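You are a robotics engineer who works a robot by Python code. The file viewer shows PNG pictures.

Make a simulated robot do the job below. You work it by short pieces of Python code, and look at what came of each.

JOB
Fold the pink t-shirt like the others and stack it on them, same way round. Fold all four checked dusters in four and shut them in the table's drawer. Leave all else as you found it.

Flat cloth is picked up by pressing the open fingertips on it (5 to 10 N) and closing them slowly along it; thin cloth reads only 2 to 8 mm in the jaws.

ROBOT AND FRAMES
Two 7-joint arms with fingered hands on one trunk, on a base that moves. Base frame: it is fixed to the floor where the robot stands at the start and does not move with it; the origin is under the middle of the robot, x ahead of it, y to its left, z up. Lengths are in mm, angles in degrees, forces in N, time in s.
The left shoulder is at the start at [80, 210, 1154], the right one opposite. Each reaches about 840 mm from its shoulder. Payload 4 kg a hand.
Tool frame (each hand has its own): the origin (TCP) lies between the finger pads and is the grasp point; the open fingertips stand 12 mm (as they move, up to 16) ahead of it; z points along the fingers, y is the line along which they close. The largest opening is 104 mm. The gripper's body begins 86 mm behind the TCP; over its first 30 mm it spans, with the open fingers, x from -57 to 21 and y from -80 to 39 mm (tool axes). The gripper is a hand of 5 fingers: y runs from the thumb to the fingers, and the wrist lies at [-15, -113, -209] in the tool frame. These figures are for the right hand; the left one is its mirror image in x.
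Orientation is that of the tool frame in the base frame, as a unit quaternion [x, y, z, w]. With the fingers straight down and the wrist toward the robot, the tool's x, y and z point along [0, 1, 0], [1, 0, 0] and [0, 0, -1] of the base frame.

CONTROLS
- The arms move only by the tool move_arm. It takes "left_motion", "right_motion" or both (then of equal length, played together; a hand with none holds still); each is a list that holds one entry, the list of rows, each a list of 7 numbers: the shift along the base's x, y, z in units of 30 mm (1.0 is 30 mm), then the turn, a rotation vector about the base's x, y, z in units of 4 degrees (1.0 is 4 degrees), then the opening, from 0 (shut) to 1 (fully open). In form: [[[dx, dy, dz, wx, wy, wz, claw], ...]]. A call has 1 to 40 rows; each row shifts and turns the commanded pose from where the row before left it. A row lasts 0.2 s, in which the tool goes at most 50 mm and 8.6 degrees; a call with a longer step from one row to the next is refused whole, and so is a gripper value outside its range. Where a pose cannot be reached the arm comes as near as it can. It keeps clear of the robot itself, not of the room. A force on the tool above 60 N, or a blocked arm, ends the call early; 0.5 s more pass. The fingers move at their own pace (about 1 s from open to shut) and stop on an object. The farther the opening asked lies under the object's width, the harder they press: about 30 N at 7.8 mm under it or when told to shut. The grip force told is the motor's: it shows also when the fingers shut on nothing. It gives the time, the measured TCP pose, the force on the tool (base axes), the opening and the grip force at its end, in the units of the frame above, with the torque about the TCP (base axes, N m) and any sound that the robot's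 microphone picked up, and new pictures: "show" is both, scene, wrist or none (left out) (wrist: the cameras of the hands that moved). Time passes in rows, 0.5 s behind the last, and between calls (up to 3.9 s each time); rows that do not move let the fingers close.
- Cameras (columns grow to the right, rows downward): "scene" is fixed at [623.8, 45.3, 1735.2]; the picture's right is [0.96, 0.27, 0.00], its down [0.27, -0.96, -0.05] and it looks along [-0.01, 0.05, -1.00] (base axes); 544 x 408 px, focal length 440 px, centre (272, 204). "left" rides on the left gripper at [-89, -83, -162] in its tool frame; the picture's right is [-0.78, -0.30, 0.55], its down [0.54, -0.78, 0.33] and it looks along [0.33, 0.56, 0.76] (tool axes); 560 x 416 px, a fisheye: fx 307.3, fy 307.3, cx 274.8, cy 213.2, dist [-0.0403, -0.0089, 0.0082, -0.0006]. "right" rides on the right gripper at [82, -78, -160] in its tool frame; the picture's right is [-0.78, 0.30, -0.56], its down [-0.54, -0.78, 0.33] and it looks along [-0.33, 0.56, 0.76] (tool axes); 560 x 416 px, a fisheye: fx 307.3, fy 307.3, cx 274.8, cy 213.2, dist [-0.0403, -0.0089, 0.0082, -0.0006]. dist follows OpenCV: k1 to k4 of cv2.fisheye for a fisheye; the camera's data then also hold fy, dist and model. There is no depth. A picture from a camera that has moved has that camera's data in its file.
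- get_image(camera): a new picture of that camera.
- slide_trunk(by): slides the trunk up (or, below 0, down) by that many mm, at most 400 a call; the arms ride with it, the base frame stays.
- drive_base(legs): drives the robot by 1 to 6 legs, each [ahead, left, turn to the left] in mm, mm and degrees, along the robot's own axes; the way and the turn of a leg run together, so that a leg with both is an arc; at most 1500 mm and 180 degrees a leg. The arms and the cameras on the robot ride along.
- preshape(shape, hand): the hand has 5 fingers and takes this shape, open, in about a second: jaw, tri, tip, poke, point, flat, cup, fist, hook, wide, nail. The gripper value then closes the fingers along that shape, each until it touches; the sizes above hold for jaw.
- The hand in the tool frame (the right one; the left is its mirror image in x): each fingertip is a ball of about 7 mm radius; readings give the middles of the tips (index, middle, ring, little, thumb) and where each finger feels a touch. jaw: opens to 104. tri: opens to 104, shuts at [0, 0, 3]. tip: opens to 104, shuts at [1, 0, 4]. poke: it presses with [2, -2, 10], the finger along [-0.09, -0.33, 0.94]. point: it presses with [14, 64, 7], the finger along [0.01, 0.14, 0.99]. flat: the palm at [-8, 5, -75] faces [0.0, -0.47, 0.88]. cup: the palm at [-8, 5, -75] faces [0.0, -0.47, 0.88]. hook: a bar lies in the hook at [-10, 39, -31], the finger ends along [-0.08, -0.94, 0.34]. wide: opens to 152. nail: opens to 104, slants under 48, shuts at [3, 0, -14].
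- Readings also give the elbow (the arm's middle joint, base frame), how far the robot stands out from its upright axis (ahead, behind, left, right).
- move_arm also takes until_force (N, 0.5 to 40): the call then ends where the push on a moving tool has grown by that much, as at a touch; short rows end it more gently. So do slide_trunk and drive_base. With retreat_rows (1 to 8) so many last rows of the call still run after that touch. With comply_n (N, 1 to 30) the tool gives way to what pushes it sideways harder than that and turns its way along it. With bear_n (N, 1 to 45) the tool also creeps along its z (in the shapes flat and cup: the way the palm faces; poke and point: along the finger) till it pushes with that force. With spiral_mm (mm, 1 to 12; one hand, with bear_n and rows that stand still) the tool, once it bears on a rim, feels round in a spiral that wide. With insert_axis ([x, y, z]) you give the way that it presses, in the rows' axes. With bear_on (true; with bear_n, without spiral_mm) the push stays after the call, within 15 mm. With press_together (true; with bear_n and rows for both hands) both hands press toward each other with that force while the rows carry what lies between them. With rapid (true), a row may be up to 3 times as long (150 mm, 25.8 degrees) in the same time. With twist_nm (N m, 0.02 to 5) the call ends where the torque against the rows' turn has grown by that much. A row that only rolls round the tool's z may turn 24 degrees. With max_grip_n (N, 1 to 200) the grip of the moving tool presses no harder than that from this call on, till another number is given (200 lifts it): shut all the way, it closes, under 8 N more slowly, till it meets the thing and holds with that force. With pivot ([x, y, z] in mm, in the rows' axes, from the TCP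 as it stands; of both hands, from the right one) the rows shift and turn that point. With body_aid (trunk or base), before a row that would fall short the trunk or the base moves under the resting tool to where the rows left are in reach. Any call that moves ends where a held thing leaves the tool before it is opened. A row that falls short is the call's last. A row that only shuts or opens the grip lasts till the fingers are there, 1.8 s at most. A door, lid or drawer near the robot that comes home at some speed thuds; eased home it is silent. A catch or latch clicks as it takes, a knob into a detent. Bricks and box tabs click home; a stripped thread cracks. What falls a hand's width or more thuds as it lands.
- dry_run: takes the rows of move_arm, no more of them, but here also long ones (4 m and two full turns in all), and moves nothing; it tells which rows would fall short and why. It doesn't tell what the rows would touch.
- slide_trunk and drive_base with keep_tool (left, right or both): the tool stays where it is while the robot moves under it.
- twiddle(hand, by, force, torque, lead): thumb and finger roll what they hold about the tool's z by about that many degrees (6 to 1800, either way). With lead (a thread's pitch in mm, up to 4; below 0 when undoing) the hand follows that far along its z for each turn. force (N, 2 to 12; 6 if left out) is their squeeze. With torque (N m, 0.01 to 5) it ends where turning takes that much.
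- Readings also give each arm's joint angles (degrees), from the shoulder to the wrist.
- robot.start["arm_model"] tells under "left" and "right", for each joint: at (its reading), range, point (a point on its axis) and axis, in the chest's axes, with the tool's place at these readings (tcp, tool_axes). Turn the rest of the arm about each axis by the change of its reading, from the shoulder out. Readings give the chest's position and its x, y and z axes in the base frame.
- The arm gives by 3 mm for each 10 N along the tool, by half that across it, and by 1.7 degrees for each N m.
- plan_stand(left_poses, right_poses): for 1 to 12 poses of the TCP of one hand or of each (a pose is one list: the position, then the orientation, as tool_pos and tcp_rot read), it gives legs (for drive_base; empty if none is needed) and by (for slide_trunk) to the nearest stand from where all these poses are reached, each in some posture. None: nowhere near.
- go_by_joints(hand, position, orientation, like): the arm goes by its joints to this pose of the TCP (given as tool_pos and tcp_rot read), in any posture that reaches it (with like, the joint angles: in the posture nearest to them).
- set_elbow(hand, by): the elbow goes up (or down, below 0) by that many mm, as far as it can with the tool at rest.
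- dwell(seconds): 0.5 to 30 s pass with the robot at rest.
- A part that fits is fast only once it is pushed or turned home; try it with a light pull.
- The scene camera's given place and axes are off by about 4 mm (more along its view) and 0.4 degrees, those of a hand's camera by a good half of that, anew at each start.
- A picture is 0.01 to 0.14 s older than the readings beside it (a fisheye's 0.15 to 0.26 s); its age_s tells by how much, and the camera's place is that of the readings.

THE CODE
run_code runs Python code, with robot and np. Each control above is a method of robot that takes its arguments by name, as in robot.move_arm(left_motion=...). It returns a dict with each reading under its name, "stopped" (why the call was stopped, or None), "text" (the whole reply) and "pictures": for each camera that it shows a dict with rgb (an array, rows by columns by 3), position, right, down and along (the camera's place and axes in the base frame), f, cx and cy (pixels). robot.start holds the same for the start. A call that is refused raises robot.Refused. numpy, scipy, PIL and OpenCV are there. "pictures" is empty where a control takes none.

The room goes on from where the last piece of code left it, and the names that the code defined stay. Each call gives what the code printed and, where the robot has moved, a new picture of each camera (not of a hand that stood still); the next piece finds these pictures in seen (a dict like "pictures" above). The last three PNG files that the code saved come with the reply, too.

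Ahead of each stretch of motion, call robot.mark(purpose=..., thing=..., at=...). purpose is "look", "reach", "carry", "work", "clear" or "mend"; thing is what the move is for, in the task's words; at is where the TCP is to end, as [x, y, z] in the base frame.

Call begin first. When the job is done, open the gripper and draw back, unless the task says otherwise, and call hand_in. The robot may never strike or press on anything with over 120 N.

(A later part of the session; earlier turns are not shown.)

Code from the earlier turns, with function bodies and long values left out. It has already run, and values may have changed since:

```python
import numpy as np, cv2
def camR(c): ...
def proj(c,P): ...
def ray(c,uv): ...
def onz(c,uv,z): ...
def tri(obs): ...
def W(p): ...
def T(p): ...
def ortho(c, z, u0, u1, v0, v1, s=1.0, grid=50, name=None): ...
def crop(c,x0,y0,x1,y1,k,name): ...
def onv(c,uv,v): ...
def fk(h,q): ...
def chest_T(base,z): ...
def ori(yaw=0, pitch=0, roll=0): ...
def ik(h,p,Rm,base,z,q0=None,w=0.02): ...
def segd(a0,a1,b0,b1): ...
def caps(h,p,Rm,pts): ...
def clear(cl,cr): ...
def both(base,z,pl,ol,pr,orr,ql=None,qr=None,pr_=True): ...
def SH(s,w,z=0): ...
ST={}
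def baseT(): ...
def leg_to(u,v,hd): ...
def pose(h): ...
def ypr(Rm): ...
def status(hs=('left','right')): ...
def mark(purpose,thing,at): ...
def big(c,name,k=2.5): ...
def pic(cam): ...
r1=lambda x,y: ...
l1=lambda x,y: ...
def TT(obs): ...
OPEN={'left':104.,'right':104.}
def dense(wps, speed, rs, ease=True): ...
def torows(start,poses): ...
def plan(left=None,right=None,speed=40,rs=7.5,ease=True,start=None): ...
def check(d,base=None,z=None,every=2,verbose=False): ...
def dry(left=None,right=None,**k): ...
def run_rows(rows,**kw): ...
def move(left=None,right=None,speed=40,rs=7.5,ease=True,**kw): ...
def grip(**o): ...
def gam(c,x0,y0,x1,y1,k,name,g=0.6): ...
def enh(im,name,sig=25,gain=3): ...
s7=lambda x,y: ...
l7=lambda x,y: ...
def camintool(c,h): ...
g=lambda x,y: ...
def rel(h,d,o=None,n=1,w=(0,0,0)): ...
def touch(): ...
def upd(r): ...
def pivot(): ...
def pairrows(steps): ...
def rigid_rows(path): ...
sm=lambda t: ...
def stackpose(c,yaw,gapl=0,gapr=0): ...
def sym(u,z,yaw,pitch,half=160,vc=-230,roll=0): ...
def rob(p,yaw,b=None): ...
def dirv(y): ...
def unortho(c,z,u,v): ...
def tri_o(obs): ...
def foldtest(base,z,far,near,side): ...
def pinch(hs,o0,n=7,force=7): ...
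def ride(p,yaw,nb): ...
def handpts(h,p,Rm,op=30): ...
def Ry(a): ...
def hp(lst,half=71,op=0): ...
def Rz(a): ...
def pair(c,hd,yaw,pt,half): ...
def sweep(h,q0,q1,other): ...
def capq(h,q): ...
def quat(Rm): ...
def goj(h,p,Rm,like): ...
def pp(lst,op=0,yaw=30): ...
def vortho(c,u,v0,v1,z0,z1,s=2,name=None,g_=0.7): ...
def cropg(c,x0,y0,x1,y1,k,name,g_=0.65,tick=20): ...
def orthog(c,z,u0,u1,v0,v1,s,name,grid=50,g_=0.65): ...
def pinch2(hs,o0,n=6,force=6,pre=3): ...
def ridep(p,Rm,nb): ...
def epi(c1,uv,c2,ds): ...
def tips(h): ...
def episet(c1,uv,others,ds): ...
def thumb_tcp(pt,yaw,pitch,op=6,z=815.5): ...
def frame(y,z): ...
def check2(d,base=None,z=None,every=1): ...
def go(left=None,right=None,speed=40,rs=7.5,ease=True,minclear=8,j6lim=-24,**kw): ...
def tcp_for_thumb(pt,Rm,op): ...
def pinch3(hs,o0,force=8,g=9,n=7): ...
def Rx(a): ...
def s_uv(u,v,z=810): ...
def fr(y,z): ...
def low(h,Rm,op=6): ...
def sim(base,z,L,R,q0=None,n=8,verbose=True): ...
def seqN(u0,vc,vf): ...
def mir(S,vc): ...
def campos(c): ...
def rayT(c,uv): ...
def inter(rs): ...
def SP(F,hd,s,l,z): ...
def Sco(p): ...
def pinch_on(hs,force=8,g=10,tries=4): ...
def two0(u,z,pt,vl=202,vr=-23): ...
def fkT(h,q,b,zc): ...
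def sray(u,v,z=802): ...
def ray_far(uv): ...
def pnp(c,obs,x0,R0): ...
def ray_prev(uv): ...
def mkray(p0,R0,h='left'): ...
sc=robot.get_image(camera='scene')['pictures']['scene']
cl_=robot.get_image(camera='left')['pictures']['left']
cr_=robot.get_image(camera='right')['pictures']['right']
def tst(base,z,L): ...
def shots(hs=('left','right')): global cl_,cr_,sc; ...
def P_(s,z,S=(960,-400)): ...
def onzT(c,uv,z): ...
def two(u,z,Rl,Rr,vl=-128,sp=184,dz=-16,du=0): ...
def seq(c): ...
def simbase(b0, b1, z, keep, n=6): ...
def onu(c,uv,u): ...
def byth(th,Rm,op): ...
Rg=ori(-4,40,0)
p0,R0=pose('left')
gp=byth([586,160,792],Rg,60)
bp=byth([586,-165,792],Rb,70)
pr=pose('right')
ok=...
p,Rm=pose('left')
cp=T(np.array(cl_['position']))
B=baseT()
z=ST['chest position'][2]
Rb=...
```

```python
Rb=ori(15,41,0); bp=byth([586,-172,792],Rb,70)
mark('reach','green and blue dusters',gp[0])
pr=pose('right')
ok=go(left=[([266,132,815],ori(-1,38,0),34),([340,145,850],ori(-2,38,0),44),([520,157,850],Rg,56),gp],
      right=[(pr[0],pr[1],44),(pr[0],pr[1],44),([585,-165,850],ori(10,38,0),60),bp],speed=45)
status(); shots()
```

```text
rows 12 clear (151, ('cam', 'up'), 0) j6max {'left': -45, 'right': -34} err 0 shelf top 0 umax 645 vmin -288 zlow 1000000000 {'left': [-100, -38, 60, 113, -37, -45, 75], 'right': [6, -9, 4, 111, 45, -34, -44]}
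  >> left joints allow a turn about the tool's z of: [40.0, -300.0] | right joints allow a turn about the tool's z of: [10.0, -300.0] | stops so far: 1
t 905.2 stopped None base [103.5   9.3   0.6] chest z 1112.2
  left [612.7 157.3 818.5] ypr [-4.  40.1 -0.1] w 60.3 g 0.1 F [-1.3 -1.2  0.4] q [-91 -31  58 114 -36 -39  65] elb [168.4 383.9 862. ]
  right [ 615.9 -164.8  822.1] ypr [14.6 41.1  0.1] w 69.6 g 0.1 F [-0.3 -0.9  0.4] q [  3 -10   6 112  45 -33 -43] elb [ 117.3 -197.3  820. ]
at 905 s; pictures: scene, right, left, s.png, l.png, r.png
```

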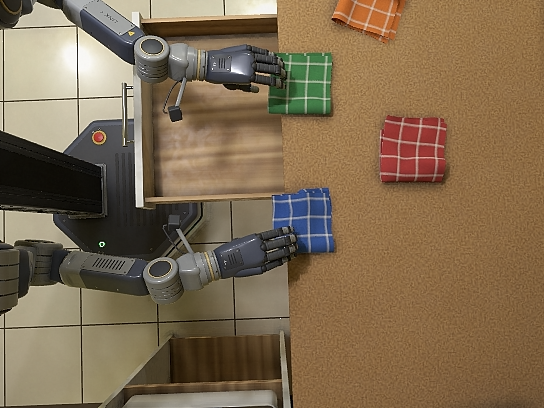

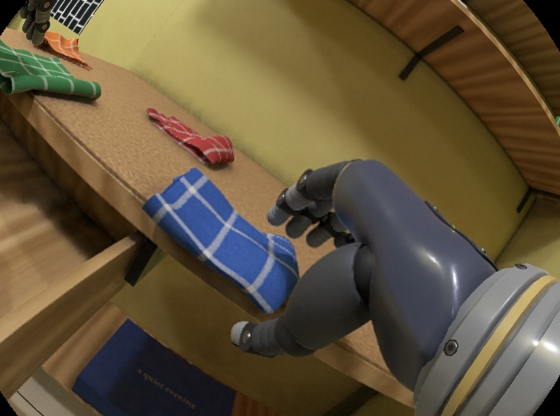

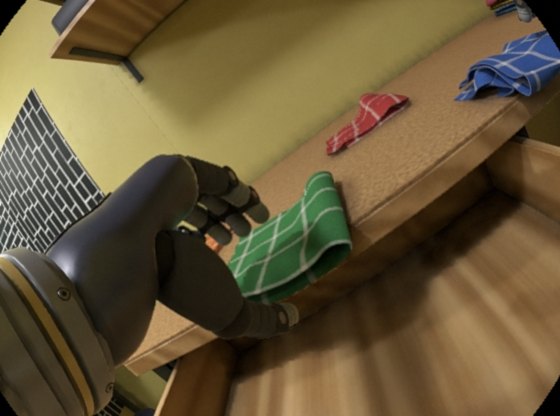

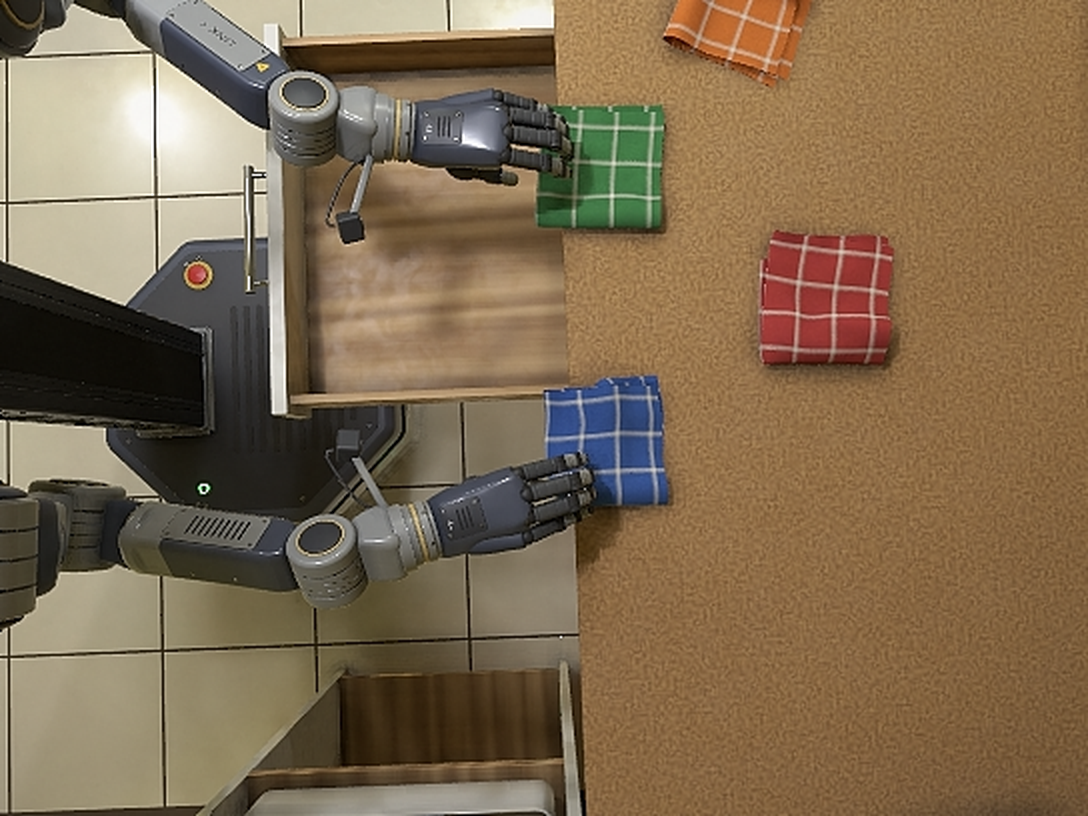

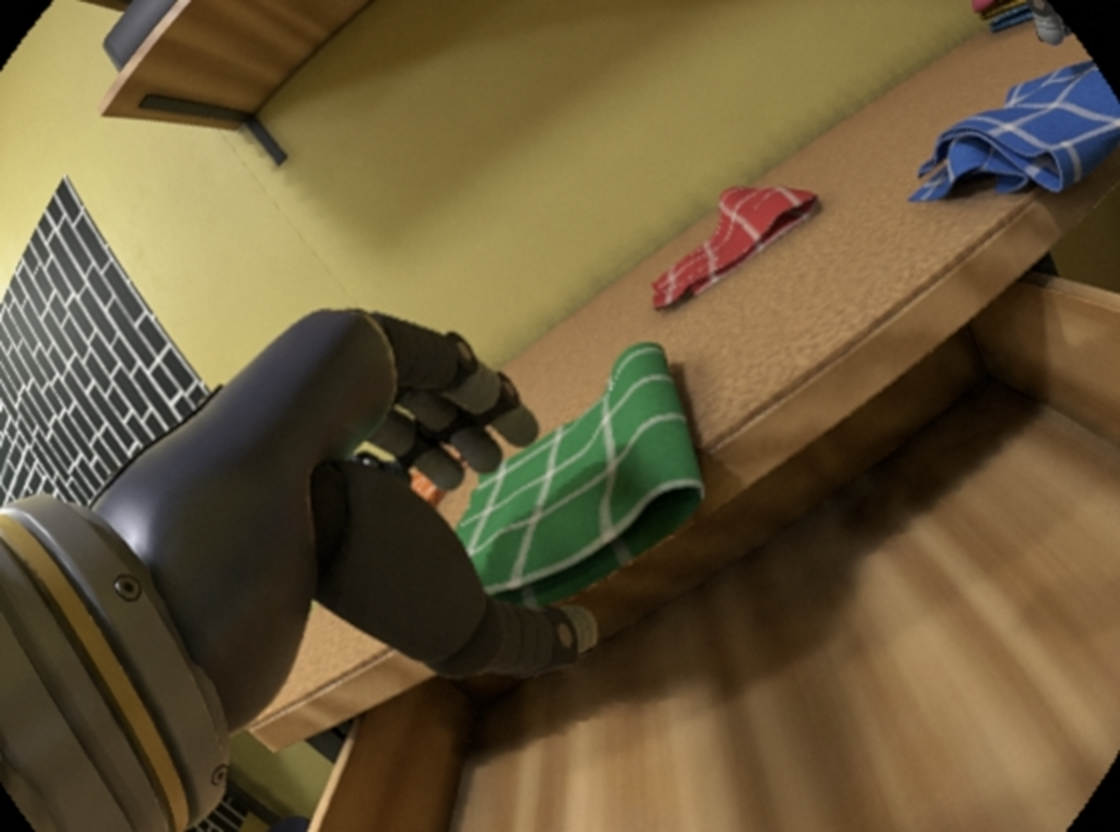

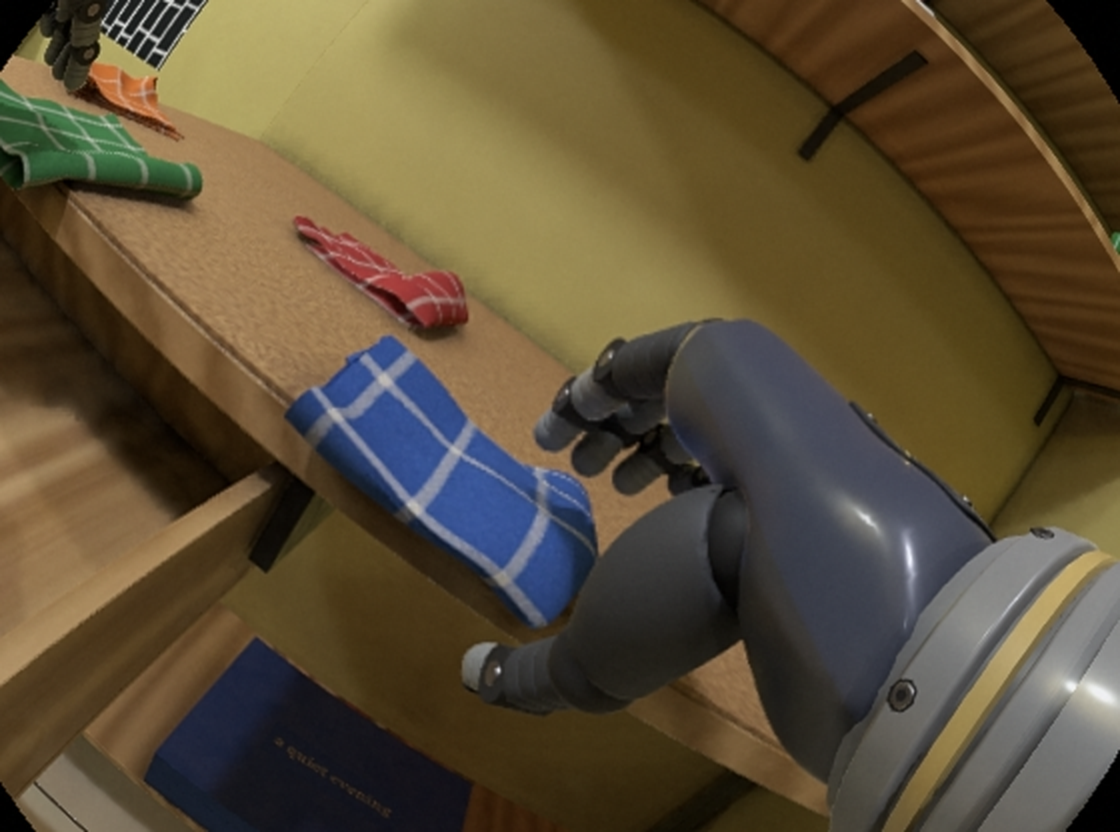

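```python
for uv in [(268,303),(311,283),(351,247),(259,292),(304,269)]: print('g',onu(cl_,uv,613))
for uv in [(200,258),(245,293),(268,313),(252,289),(208,254)]: print('b',onu(cr_,uv,610))
cropg(cl_,225,215,365,335,7,'a.png'); cropg(cr_,135,185,305,345,6,'b.png')
for h in ('left','right'):
    p,Rm=pose(h); print(h,[np.round(p+Rm@np.array(t)) for t in ST[h+'_fingertips']])
```

```text
g [613.  176.3 789.9]
g [613.  142.1 786. ]
g [613.  105.9 792.6]
g [613.  175.4 801. ]
g [613.  139.5 797.8]
b [ 610.  -123.3  802.2]
b [ 610.  -159.4  801.2]
b [ 610.  -179.7  798.8]
b [ 610.  -161.1  806.5]
b [ 610.  -125.8  807.9]
left [array([644., 150., 839.]), array([644., 166., 839.]), array([643., 182., 842.]), array([638., 198., 853.]), array([585., 159., 792.])]
right [array([ 648., -150.,  847.]), array([ 652., -167.,  847.]), array([ 655., -184.,  848.]), array([ 650., -199.,  861.]), array([ 587., -172.,  791.])]
at 905 s; pictures: a.png, b.png
```

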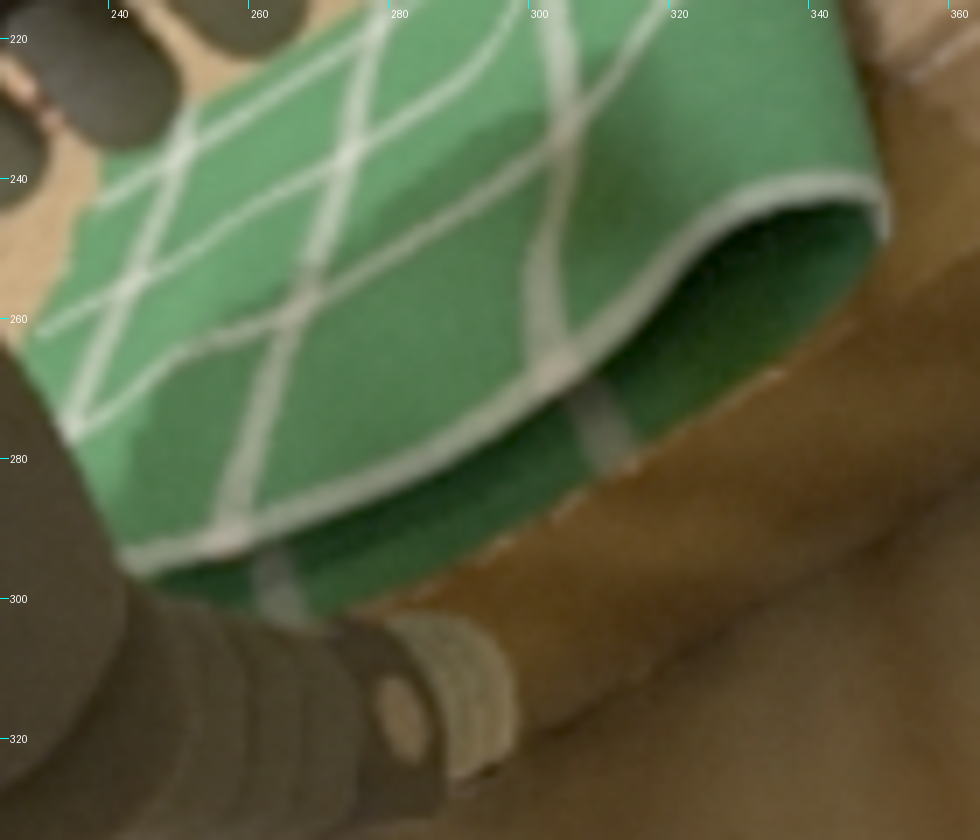

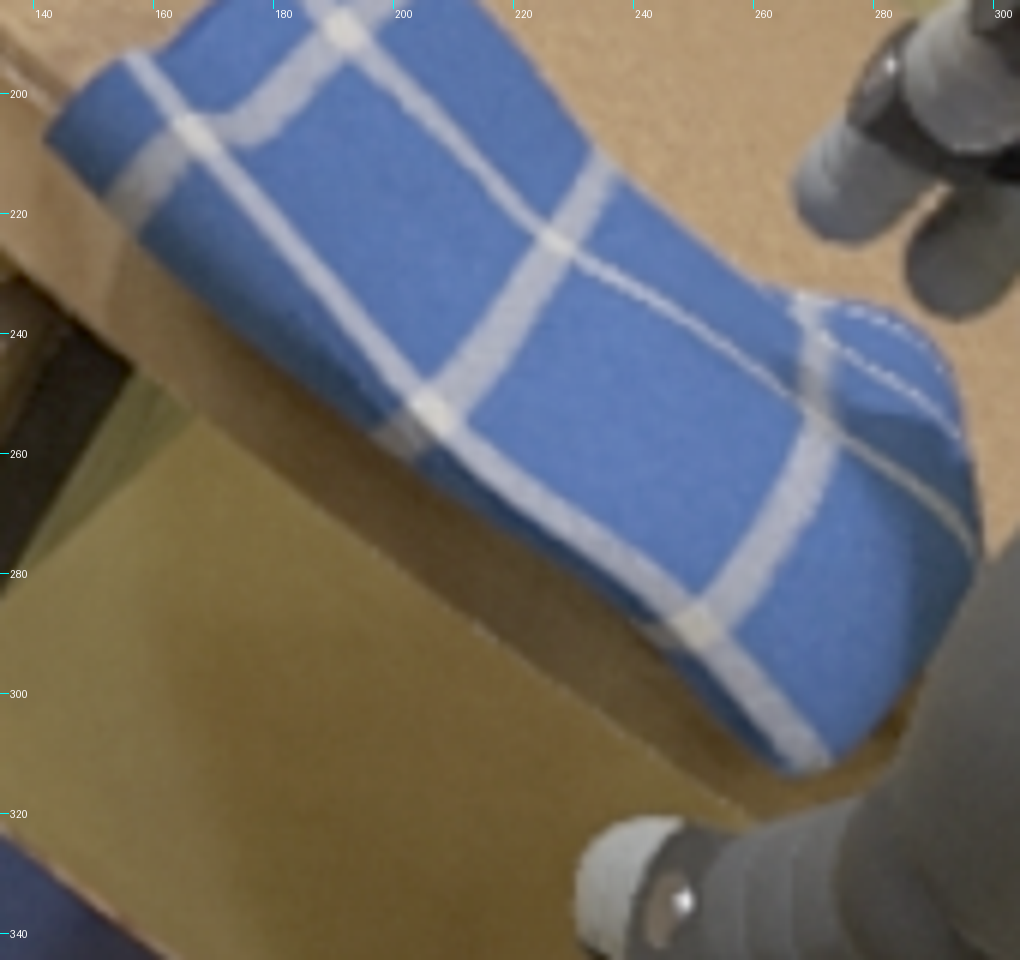

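```python
GL=[byth([600,160,776],Rg,64),byth([620,159,775],Rg,66),byth([625,159,786],Rg,52),byth([626,159,800],Rg,32),byth([630,159,808],Rg,16),byth([632,159,810],Rg,4)]
BL=[byth([600,-173,782],Rb,74),byth([620,-170,780],Rb,76),byth([625,-169,789],Rb,60),byth([626,-168,800],Rb,40),byth([630,-167,808],Rb,20),byth([632,-167,810],Rb,4)]
print([np.round(x[0]) for x in GL],[np.round(x[0]) for x in BL])
mark('reach','green and blue dusters',GL[-1][0])
ok=go(left=GL[:2],right=BL[:2],speed=9,ease=False,max_grip_n=15)
status()
def steps(h,way,n=2):
    p=CMD[h][0] if 'CMD' in globals() and False else pose(h)[0]; o=OPEN[h]; rows=[]
    for q,Rm,op in way:
        for i in range(n): rows+=rel(h,(np.array(q)-p)/n,o+(op-o)*(i+1)/n)
        p=np.array(q); o=op
    return rows
if ok:
    rl=steps('left',GL[2:]); rr=steps('right',BL[2:])
    rl+=rel('left',[0,0,0],0,4); rr+=rel('right',[0,0,0],0,4)
    upd(robot.move_arm(left_motion=[rl],right_motion=[rr],max_grip_n=15)); OPEN['left']=OPEN['right']=0
status(); print(ST['left_fingertips'],ST['right_fingertips']); shots()
```

```text
[array([628., 158., 804.]), array([649., 157., 803.]), array([649., 157., 810.]), array([642., 158., 817.]), array([640., 158., 820.]), array([637., 159., 818.])] [array([ 631., -165.,  813.]), array([ 651., -162.,  812.]), array([ 650., -162.,  816.]), array([ 644., -163.,  820.]), array([ 641., -164.,  822.]), array([ 637., -166.,  818.])]
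rows 5 clear (162, ('cam', 'cam'), 4) j6max {'left': -35, 'right': -33} err 0 shelf top 0 umax 681 vmin -289 zlow 811 {'left': [-103, -28, 71, 104, -34, -35, 63], 'right': [2, -2, 6, 104, 43, -33, -43]}
  >> left joints allow a turn about the tool's z of: [30.0, -300.0] | right joints allow a turn about the tool's z of: [0.0, -300.0] | stops so far: 1
t 907.2 stopped None base [103.5   9.3   0.6] chest z 1112.7
  left [648.7 156.9 803.4] ypr [-4.  40.1 -0.1] w 67.5 g 0.1 F [-1.9  0.9 -0.4] q [-94 -22  68 106 -32 -32  54] elb [173.  339.4 838. ]
  right [ 651.  -161.5  812.1] ypr [15.1 41.1  0.2] w 76.3 g 0.0 F [ 1.1 -1.  -0.4] q [  2  -3   6 105  44 -33 -44] elb [ 151.5 -198.8  814. ]
t 910.1 stopped None base [103.5   9.3   0.6] chest z 1112.9
  left [637.8 158.9 818.7] ypr [-4.1 40.  -0.3] w 5.7 g 14.9 F [-0.6  0.6 -0.1] q [-90 -22  65 110 -28 -34  49] elb [164.5 338.9 838. ]
  right [ 636.8 -165.2  818.7] ypr [15.1 41.1  0.2] w 2.0 g 15.2 F [ 1.  -1.1  0.7] q [  3  -6   6 108  45 -34 -44] elb [ 139.1 -198.   816. ]
[[-5.1, 8.8, 4.5], [10.9, 9.5, 3.4], [27.3, 5.0, 1.3], [43.3, 42.0, -12.1], [0.3, -7.0, 1.9]] [[5.2, 7.7, 3.9], [-11.0, 7.5, 3.6], [-28.0, 3.2, 0.7], [-42.9, 4.2, -12.1], [1.2, -8.5, 3.0]]
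at 910 s; pictures: scene, right, left, s.png, l.png, r.png
```

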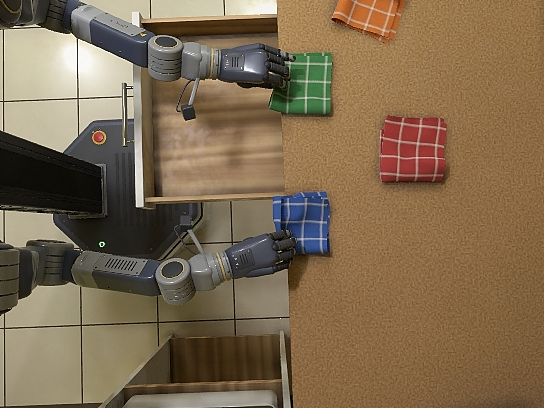

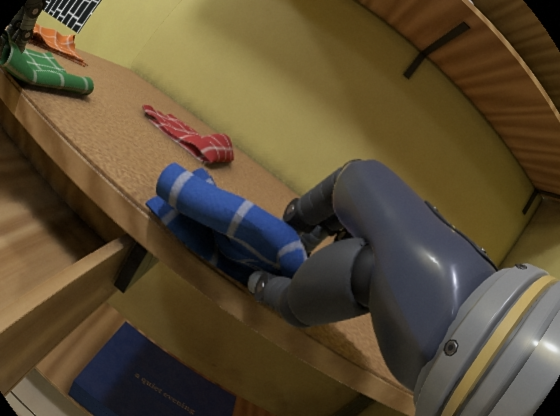

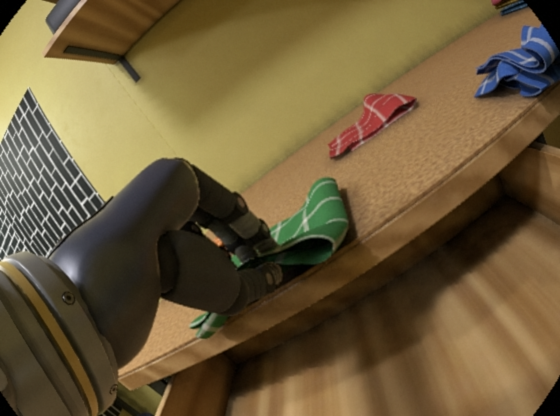

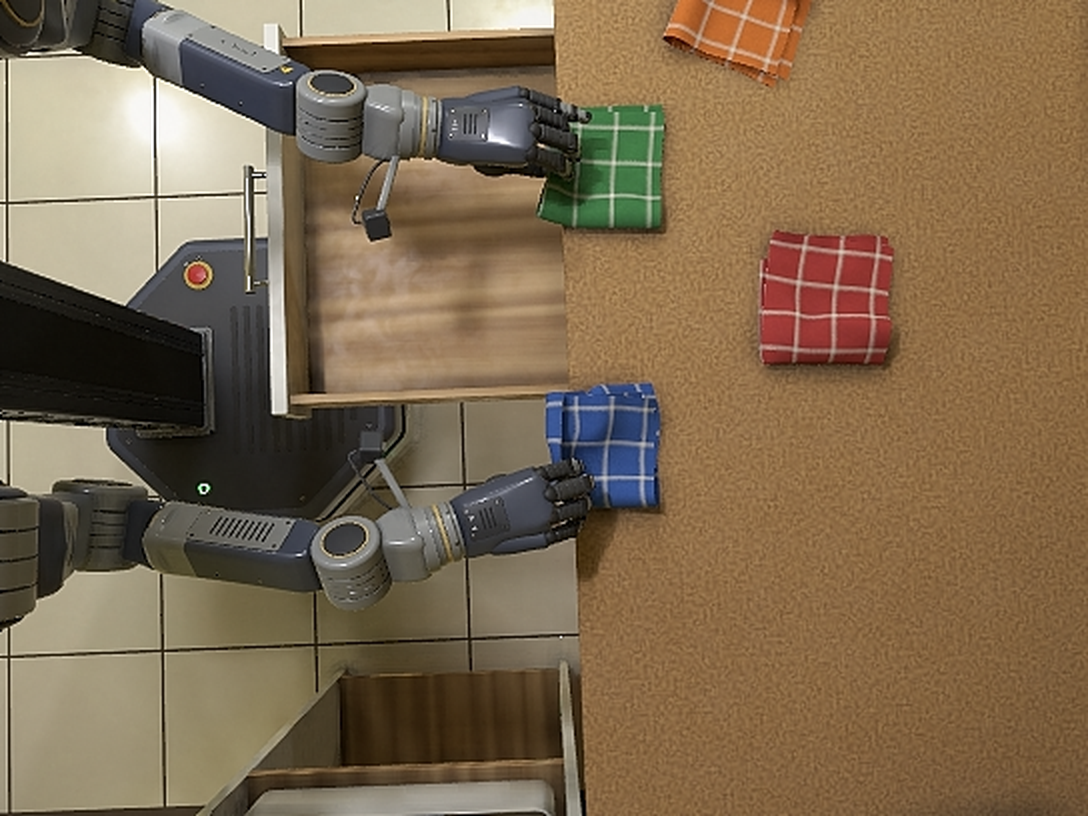

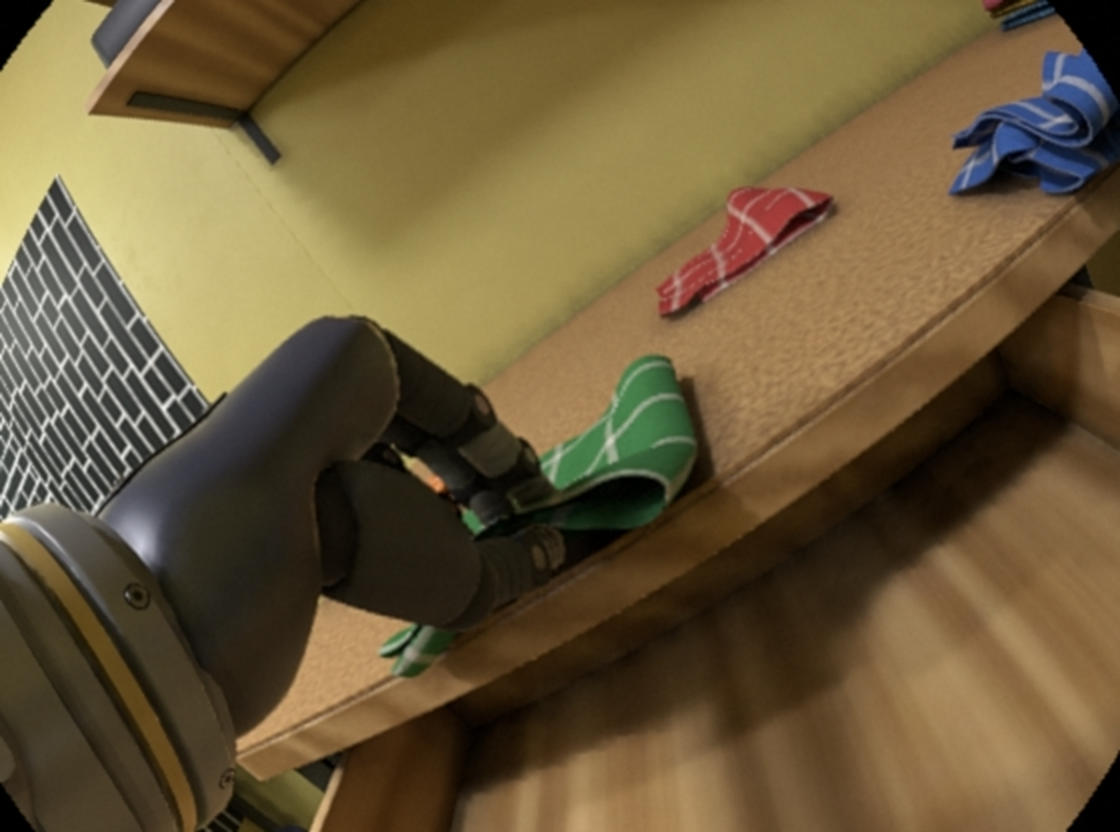

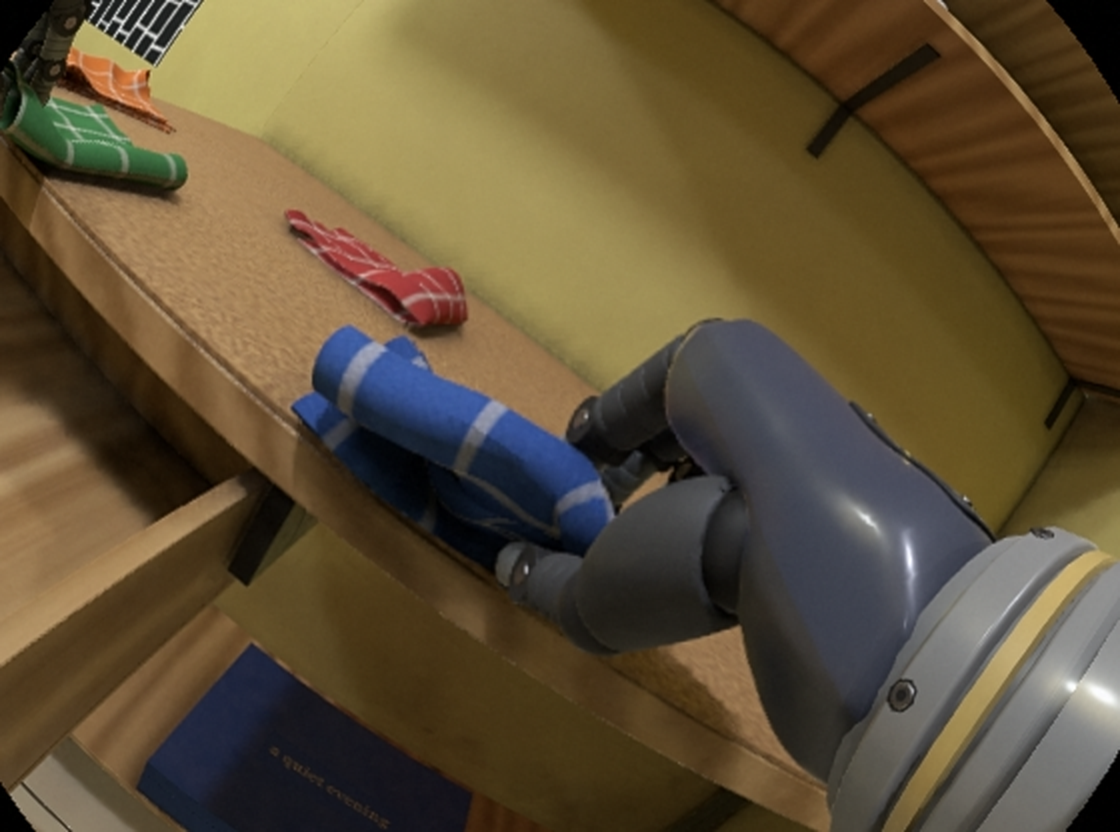

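```python
cropg(cl_,180,170,370,350,5,'a.png',g_=0.5); cropg(cr_,135,150,335,345,5,'b.png',g_=0.45); cropg(cl_,460,10,560,110,9,'c.png',g_=0.6)
print(ST['left_touch'],ST['right_touch'])
```

```text
Traceback (most recent call last):
  File "code338", line 2, in <module>
    print(ST['left_touch'],ST['right_touch'])
          ~~^^^^^^^^^^^^^^
KeyError: 'left_touch'
at 910 s; pictures: a.png, b.png, c.png
```

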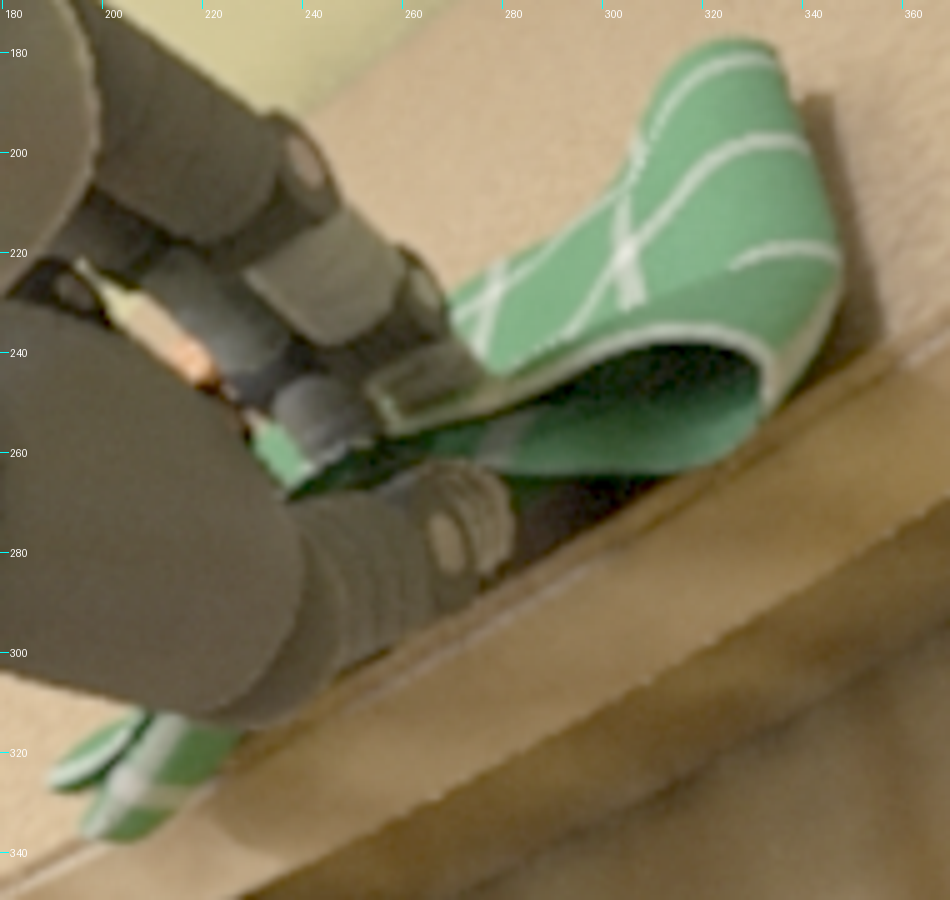

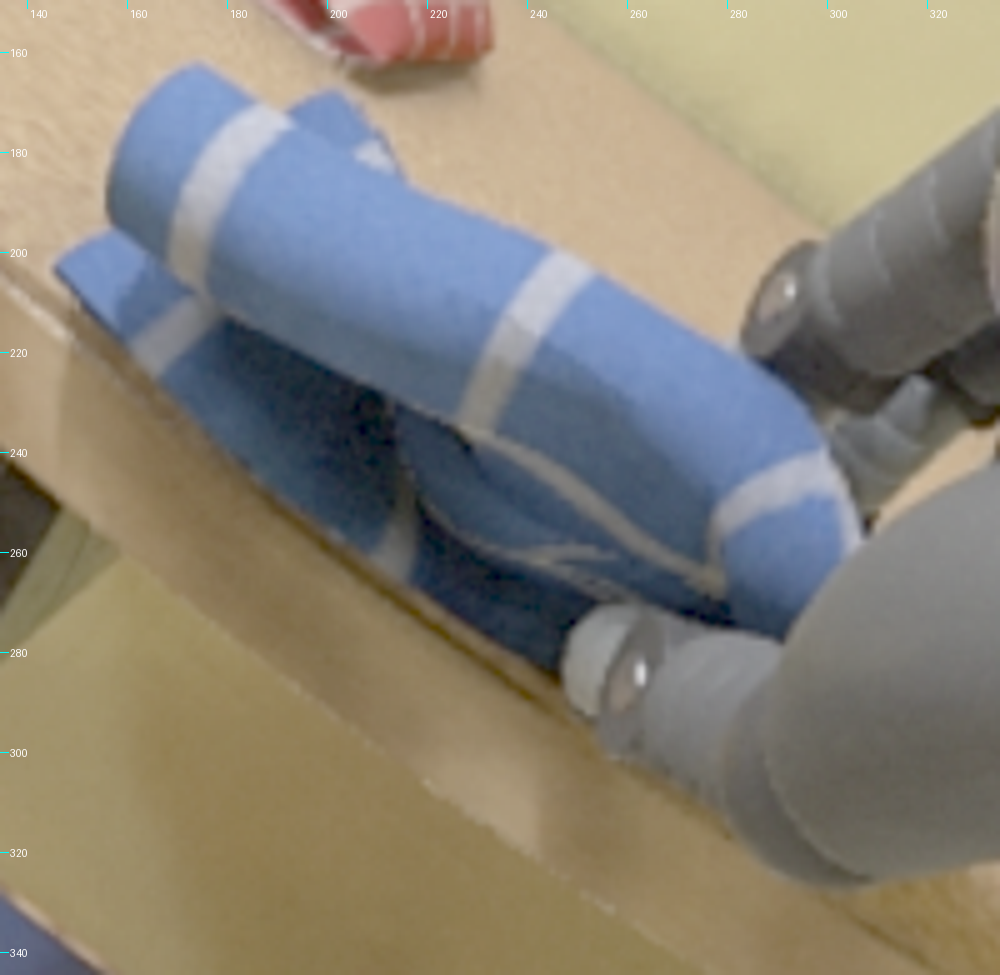

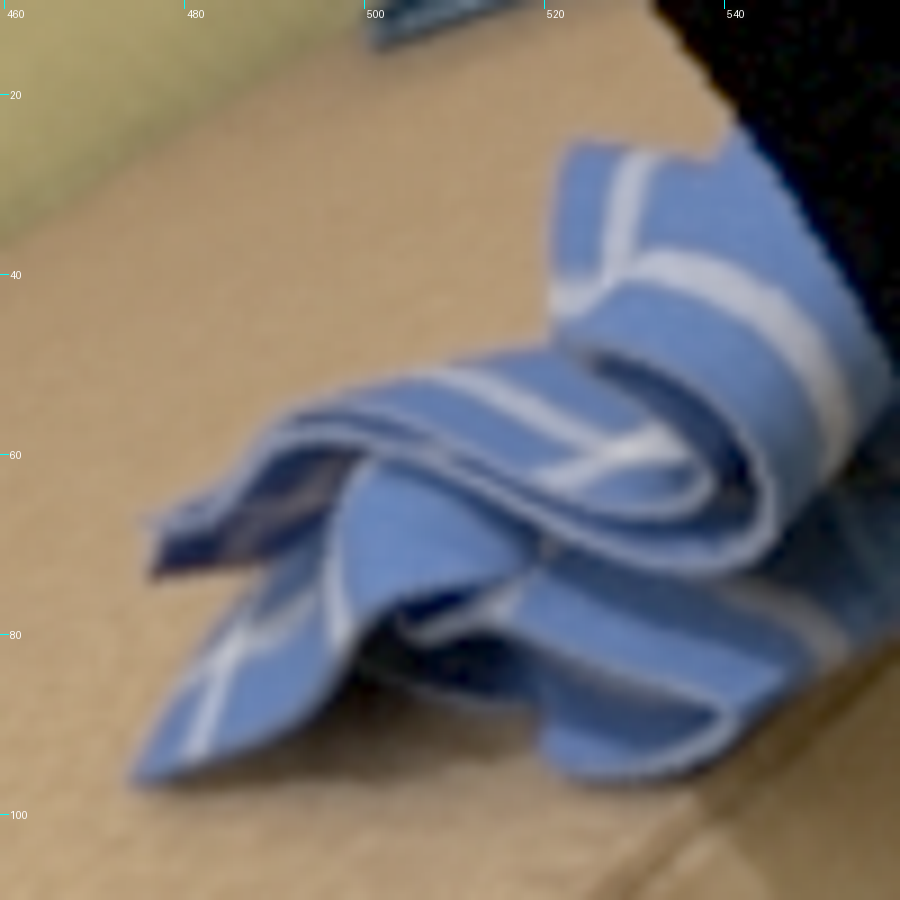

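```python
mark('carry','green duster',[560,225,905])
ok=go(left=[([630,162,850],Rg,0),([605,180,890],ori(-2,42,0),0),([575,205,905],ori(0,42,0),0)],speed=16)
status(['left']); shots()
```

```text
rows 9 clear (169, ('cam', 'cam'), 0) j6max {'left': -35} err 0 shelf top 0 umax 665 vmin 0 zlow 835 {'left': [-80, -34, 60, 130, -21, -46, 49]}
  >> left joints allow a turn about the tool's z of: [40.0, -270.0] | stops so far: 1
t 912.3 stopped None base [103.5   9.3   0.6] chest z 1112.9
  left [574.3 204.9 904.7] ypr [ 0.1 42.1  0.2] w 5.7 g 15.5 F [-0.9  0.5 -1. ] q [-78 -34  57 132 -22 -46  49] elb [127.3 386.6 870. ]
at 912 s; pictures: scene, left, s.png, l.png, r.png
```

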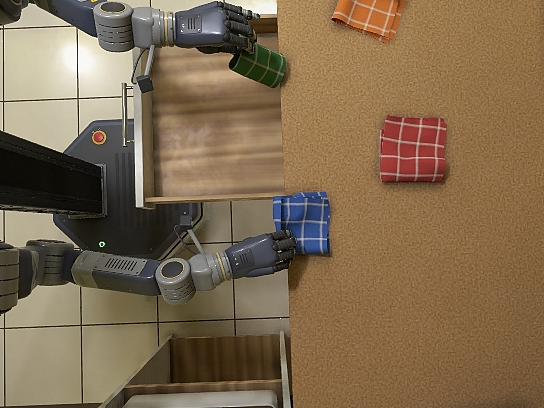

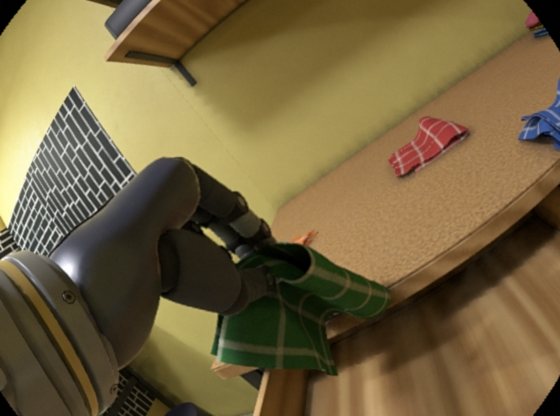

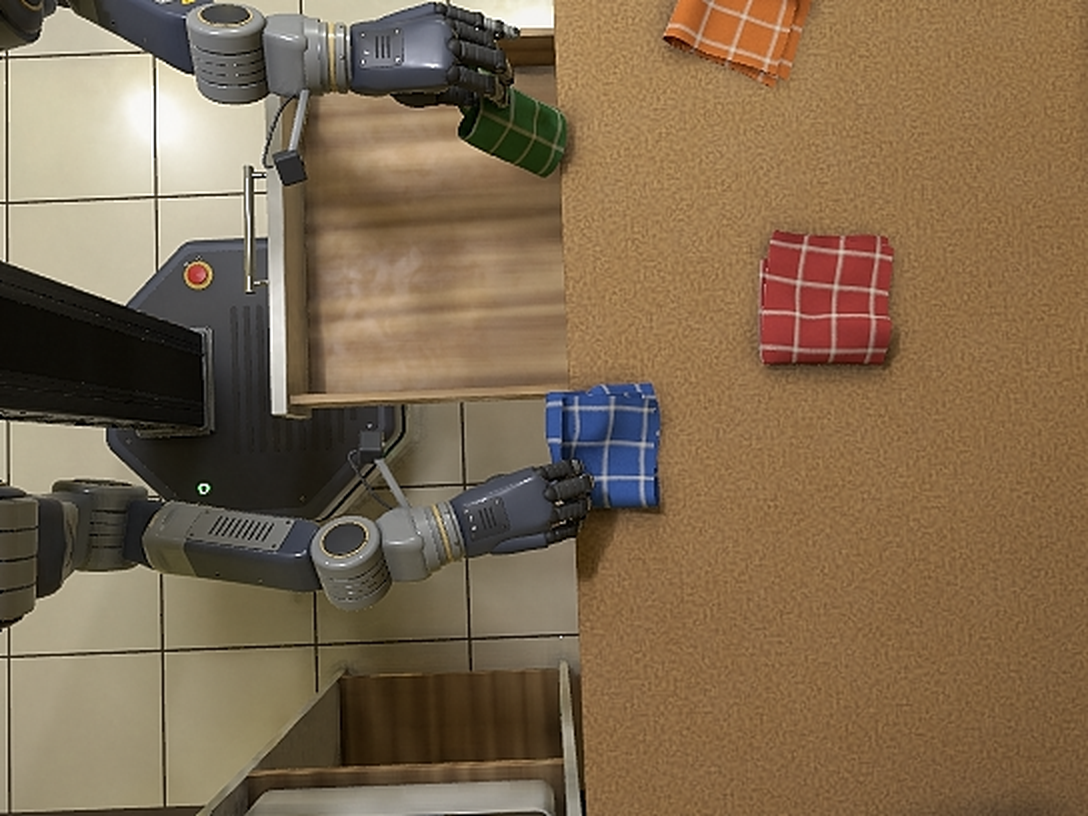

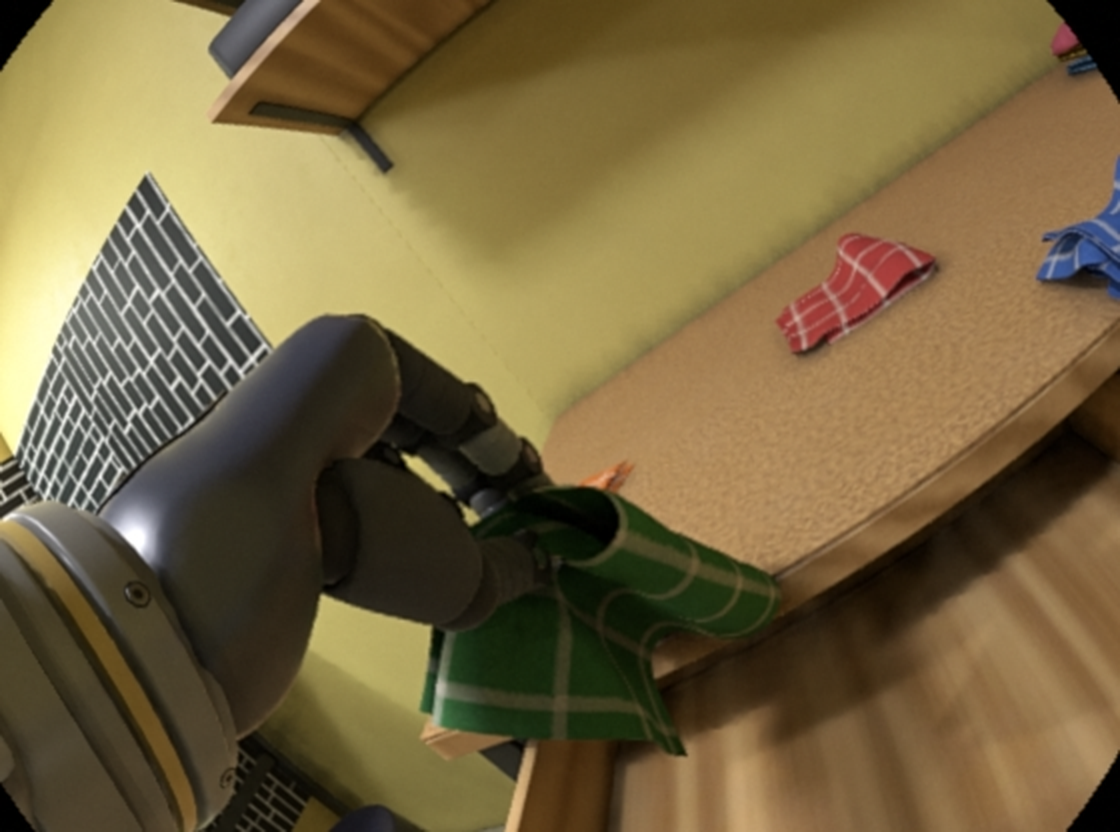

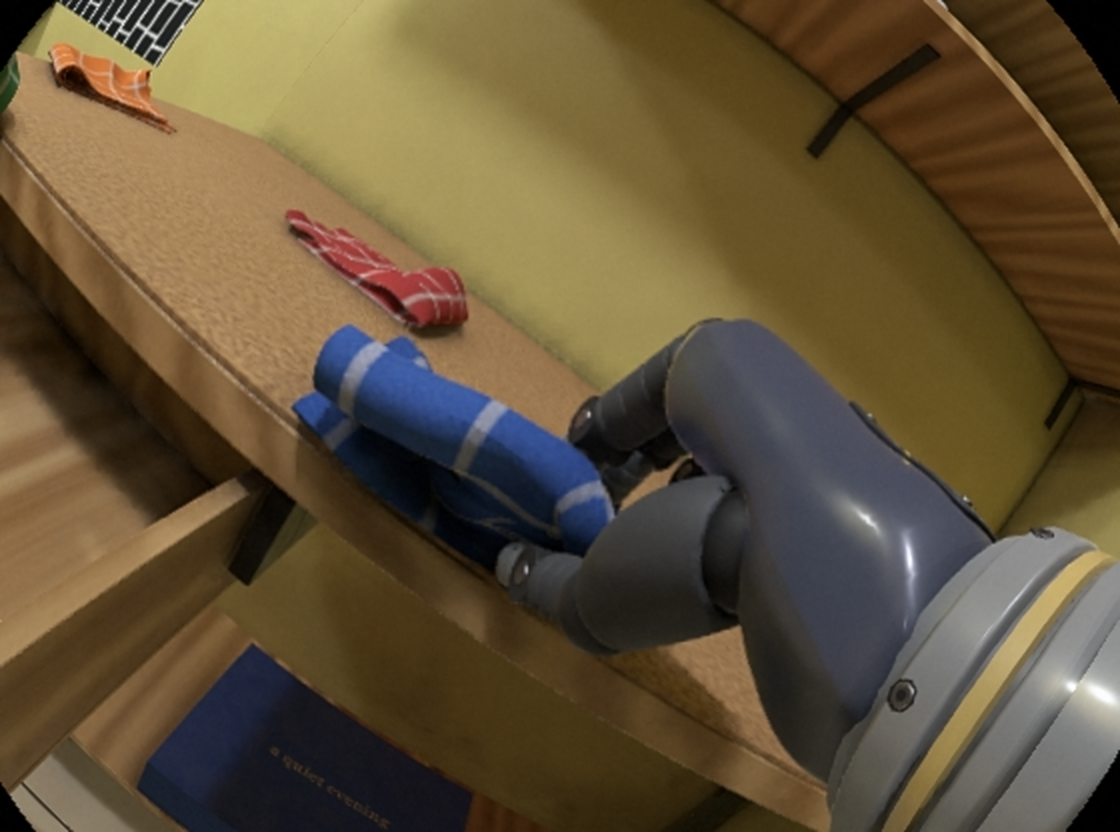

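```python
print('spine far',inter([rayT(cl_,(387,298)),rayT(sc,(278,84))]))
print('spine near',inter([rayT(cl_,(309,267)),rayT(sc,(230,65))]))
P=pose('left')[0]
def onsph(c,uv,P,r):
    o,d=rayT(c,uv); b=np.dot(d,o-P); D=b*b-(np.dot(o-P,o-P)-r*r)
    if D<0: return 'miss',np.round(o-b*d)
    return [np.round(o+d*(-b+s*np.sqrt(D))) for s in (-1,1)]
print('near-left',onsph(cl_,(217,361),P,72),onsph(cl_,(217,361),P,66))
print('far-left',onsph(cl_,(341,376),P,138),onsph(cl_,(341,376),P,130))
print('far mid',onsph(cl_,(327,325),P,120))
cropg(cl_,195,225,405,390,5,'a.png',g_=0.5); cropg(sc,200,0,300,100,9,'b.png',g_=0.5)
```

```text
spine far (array([632.7, 165.2, 788.7]), [0.2, 0.2])
spine near (array([538.6, 168.4, 902.1]), [0.1, 0.1])
near-left [array([511., 236., 891.]), array([525., 252., 882.])] ('miss', array([518., 244., 886.]))
far-left [array([450., 145., 913.]), array([582., 229., 769.])] [array([457., 149., 905.]), array([575., 224., 776.])]
far mid [array([469., 148., 915.]), array([626., 226., 799.])]
at 912 s; pictures: a.png, b.png
```

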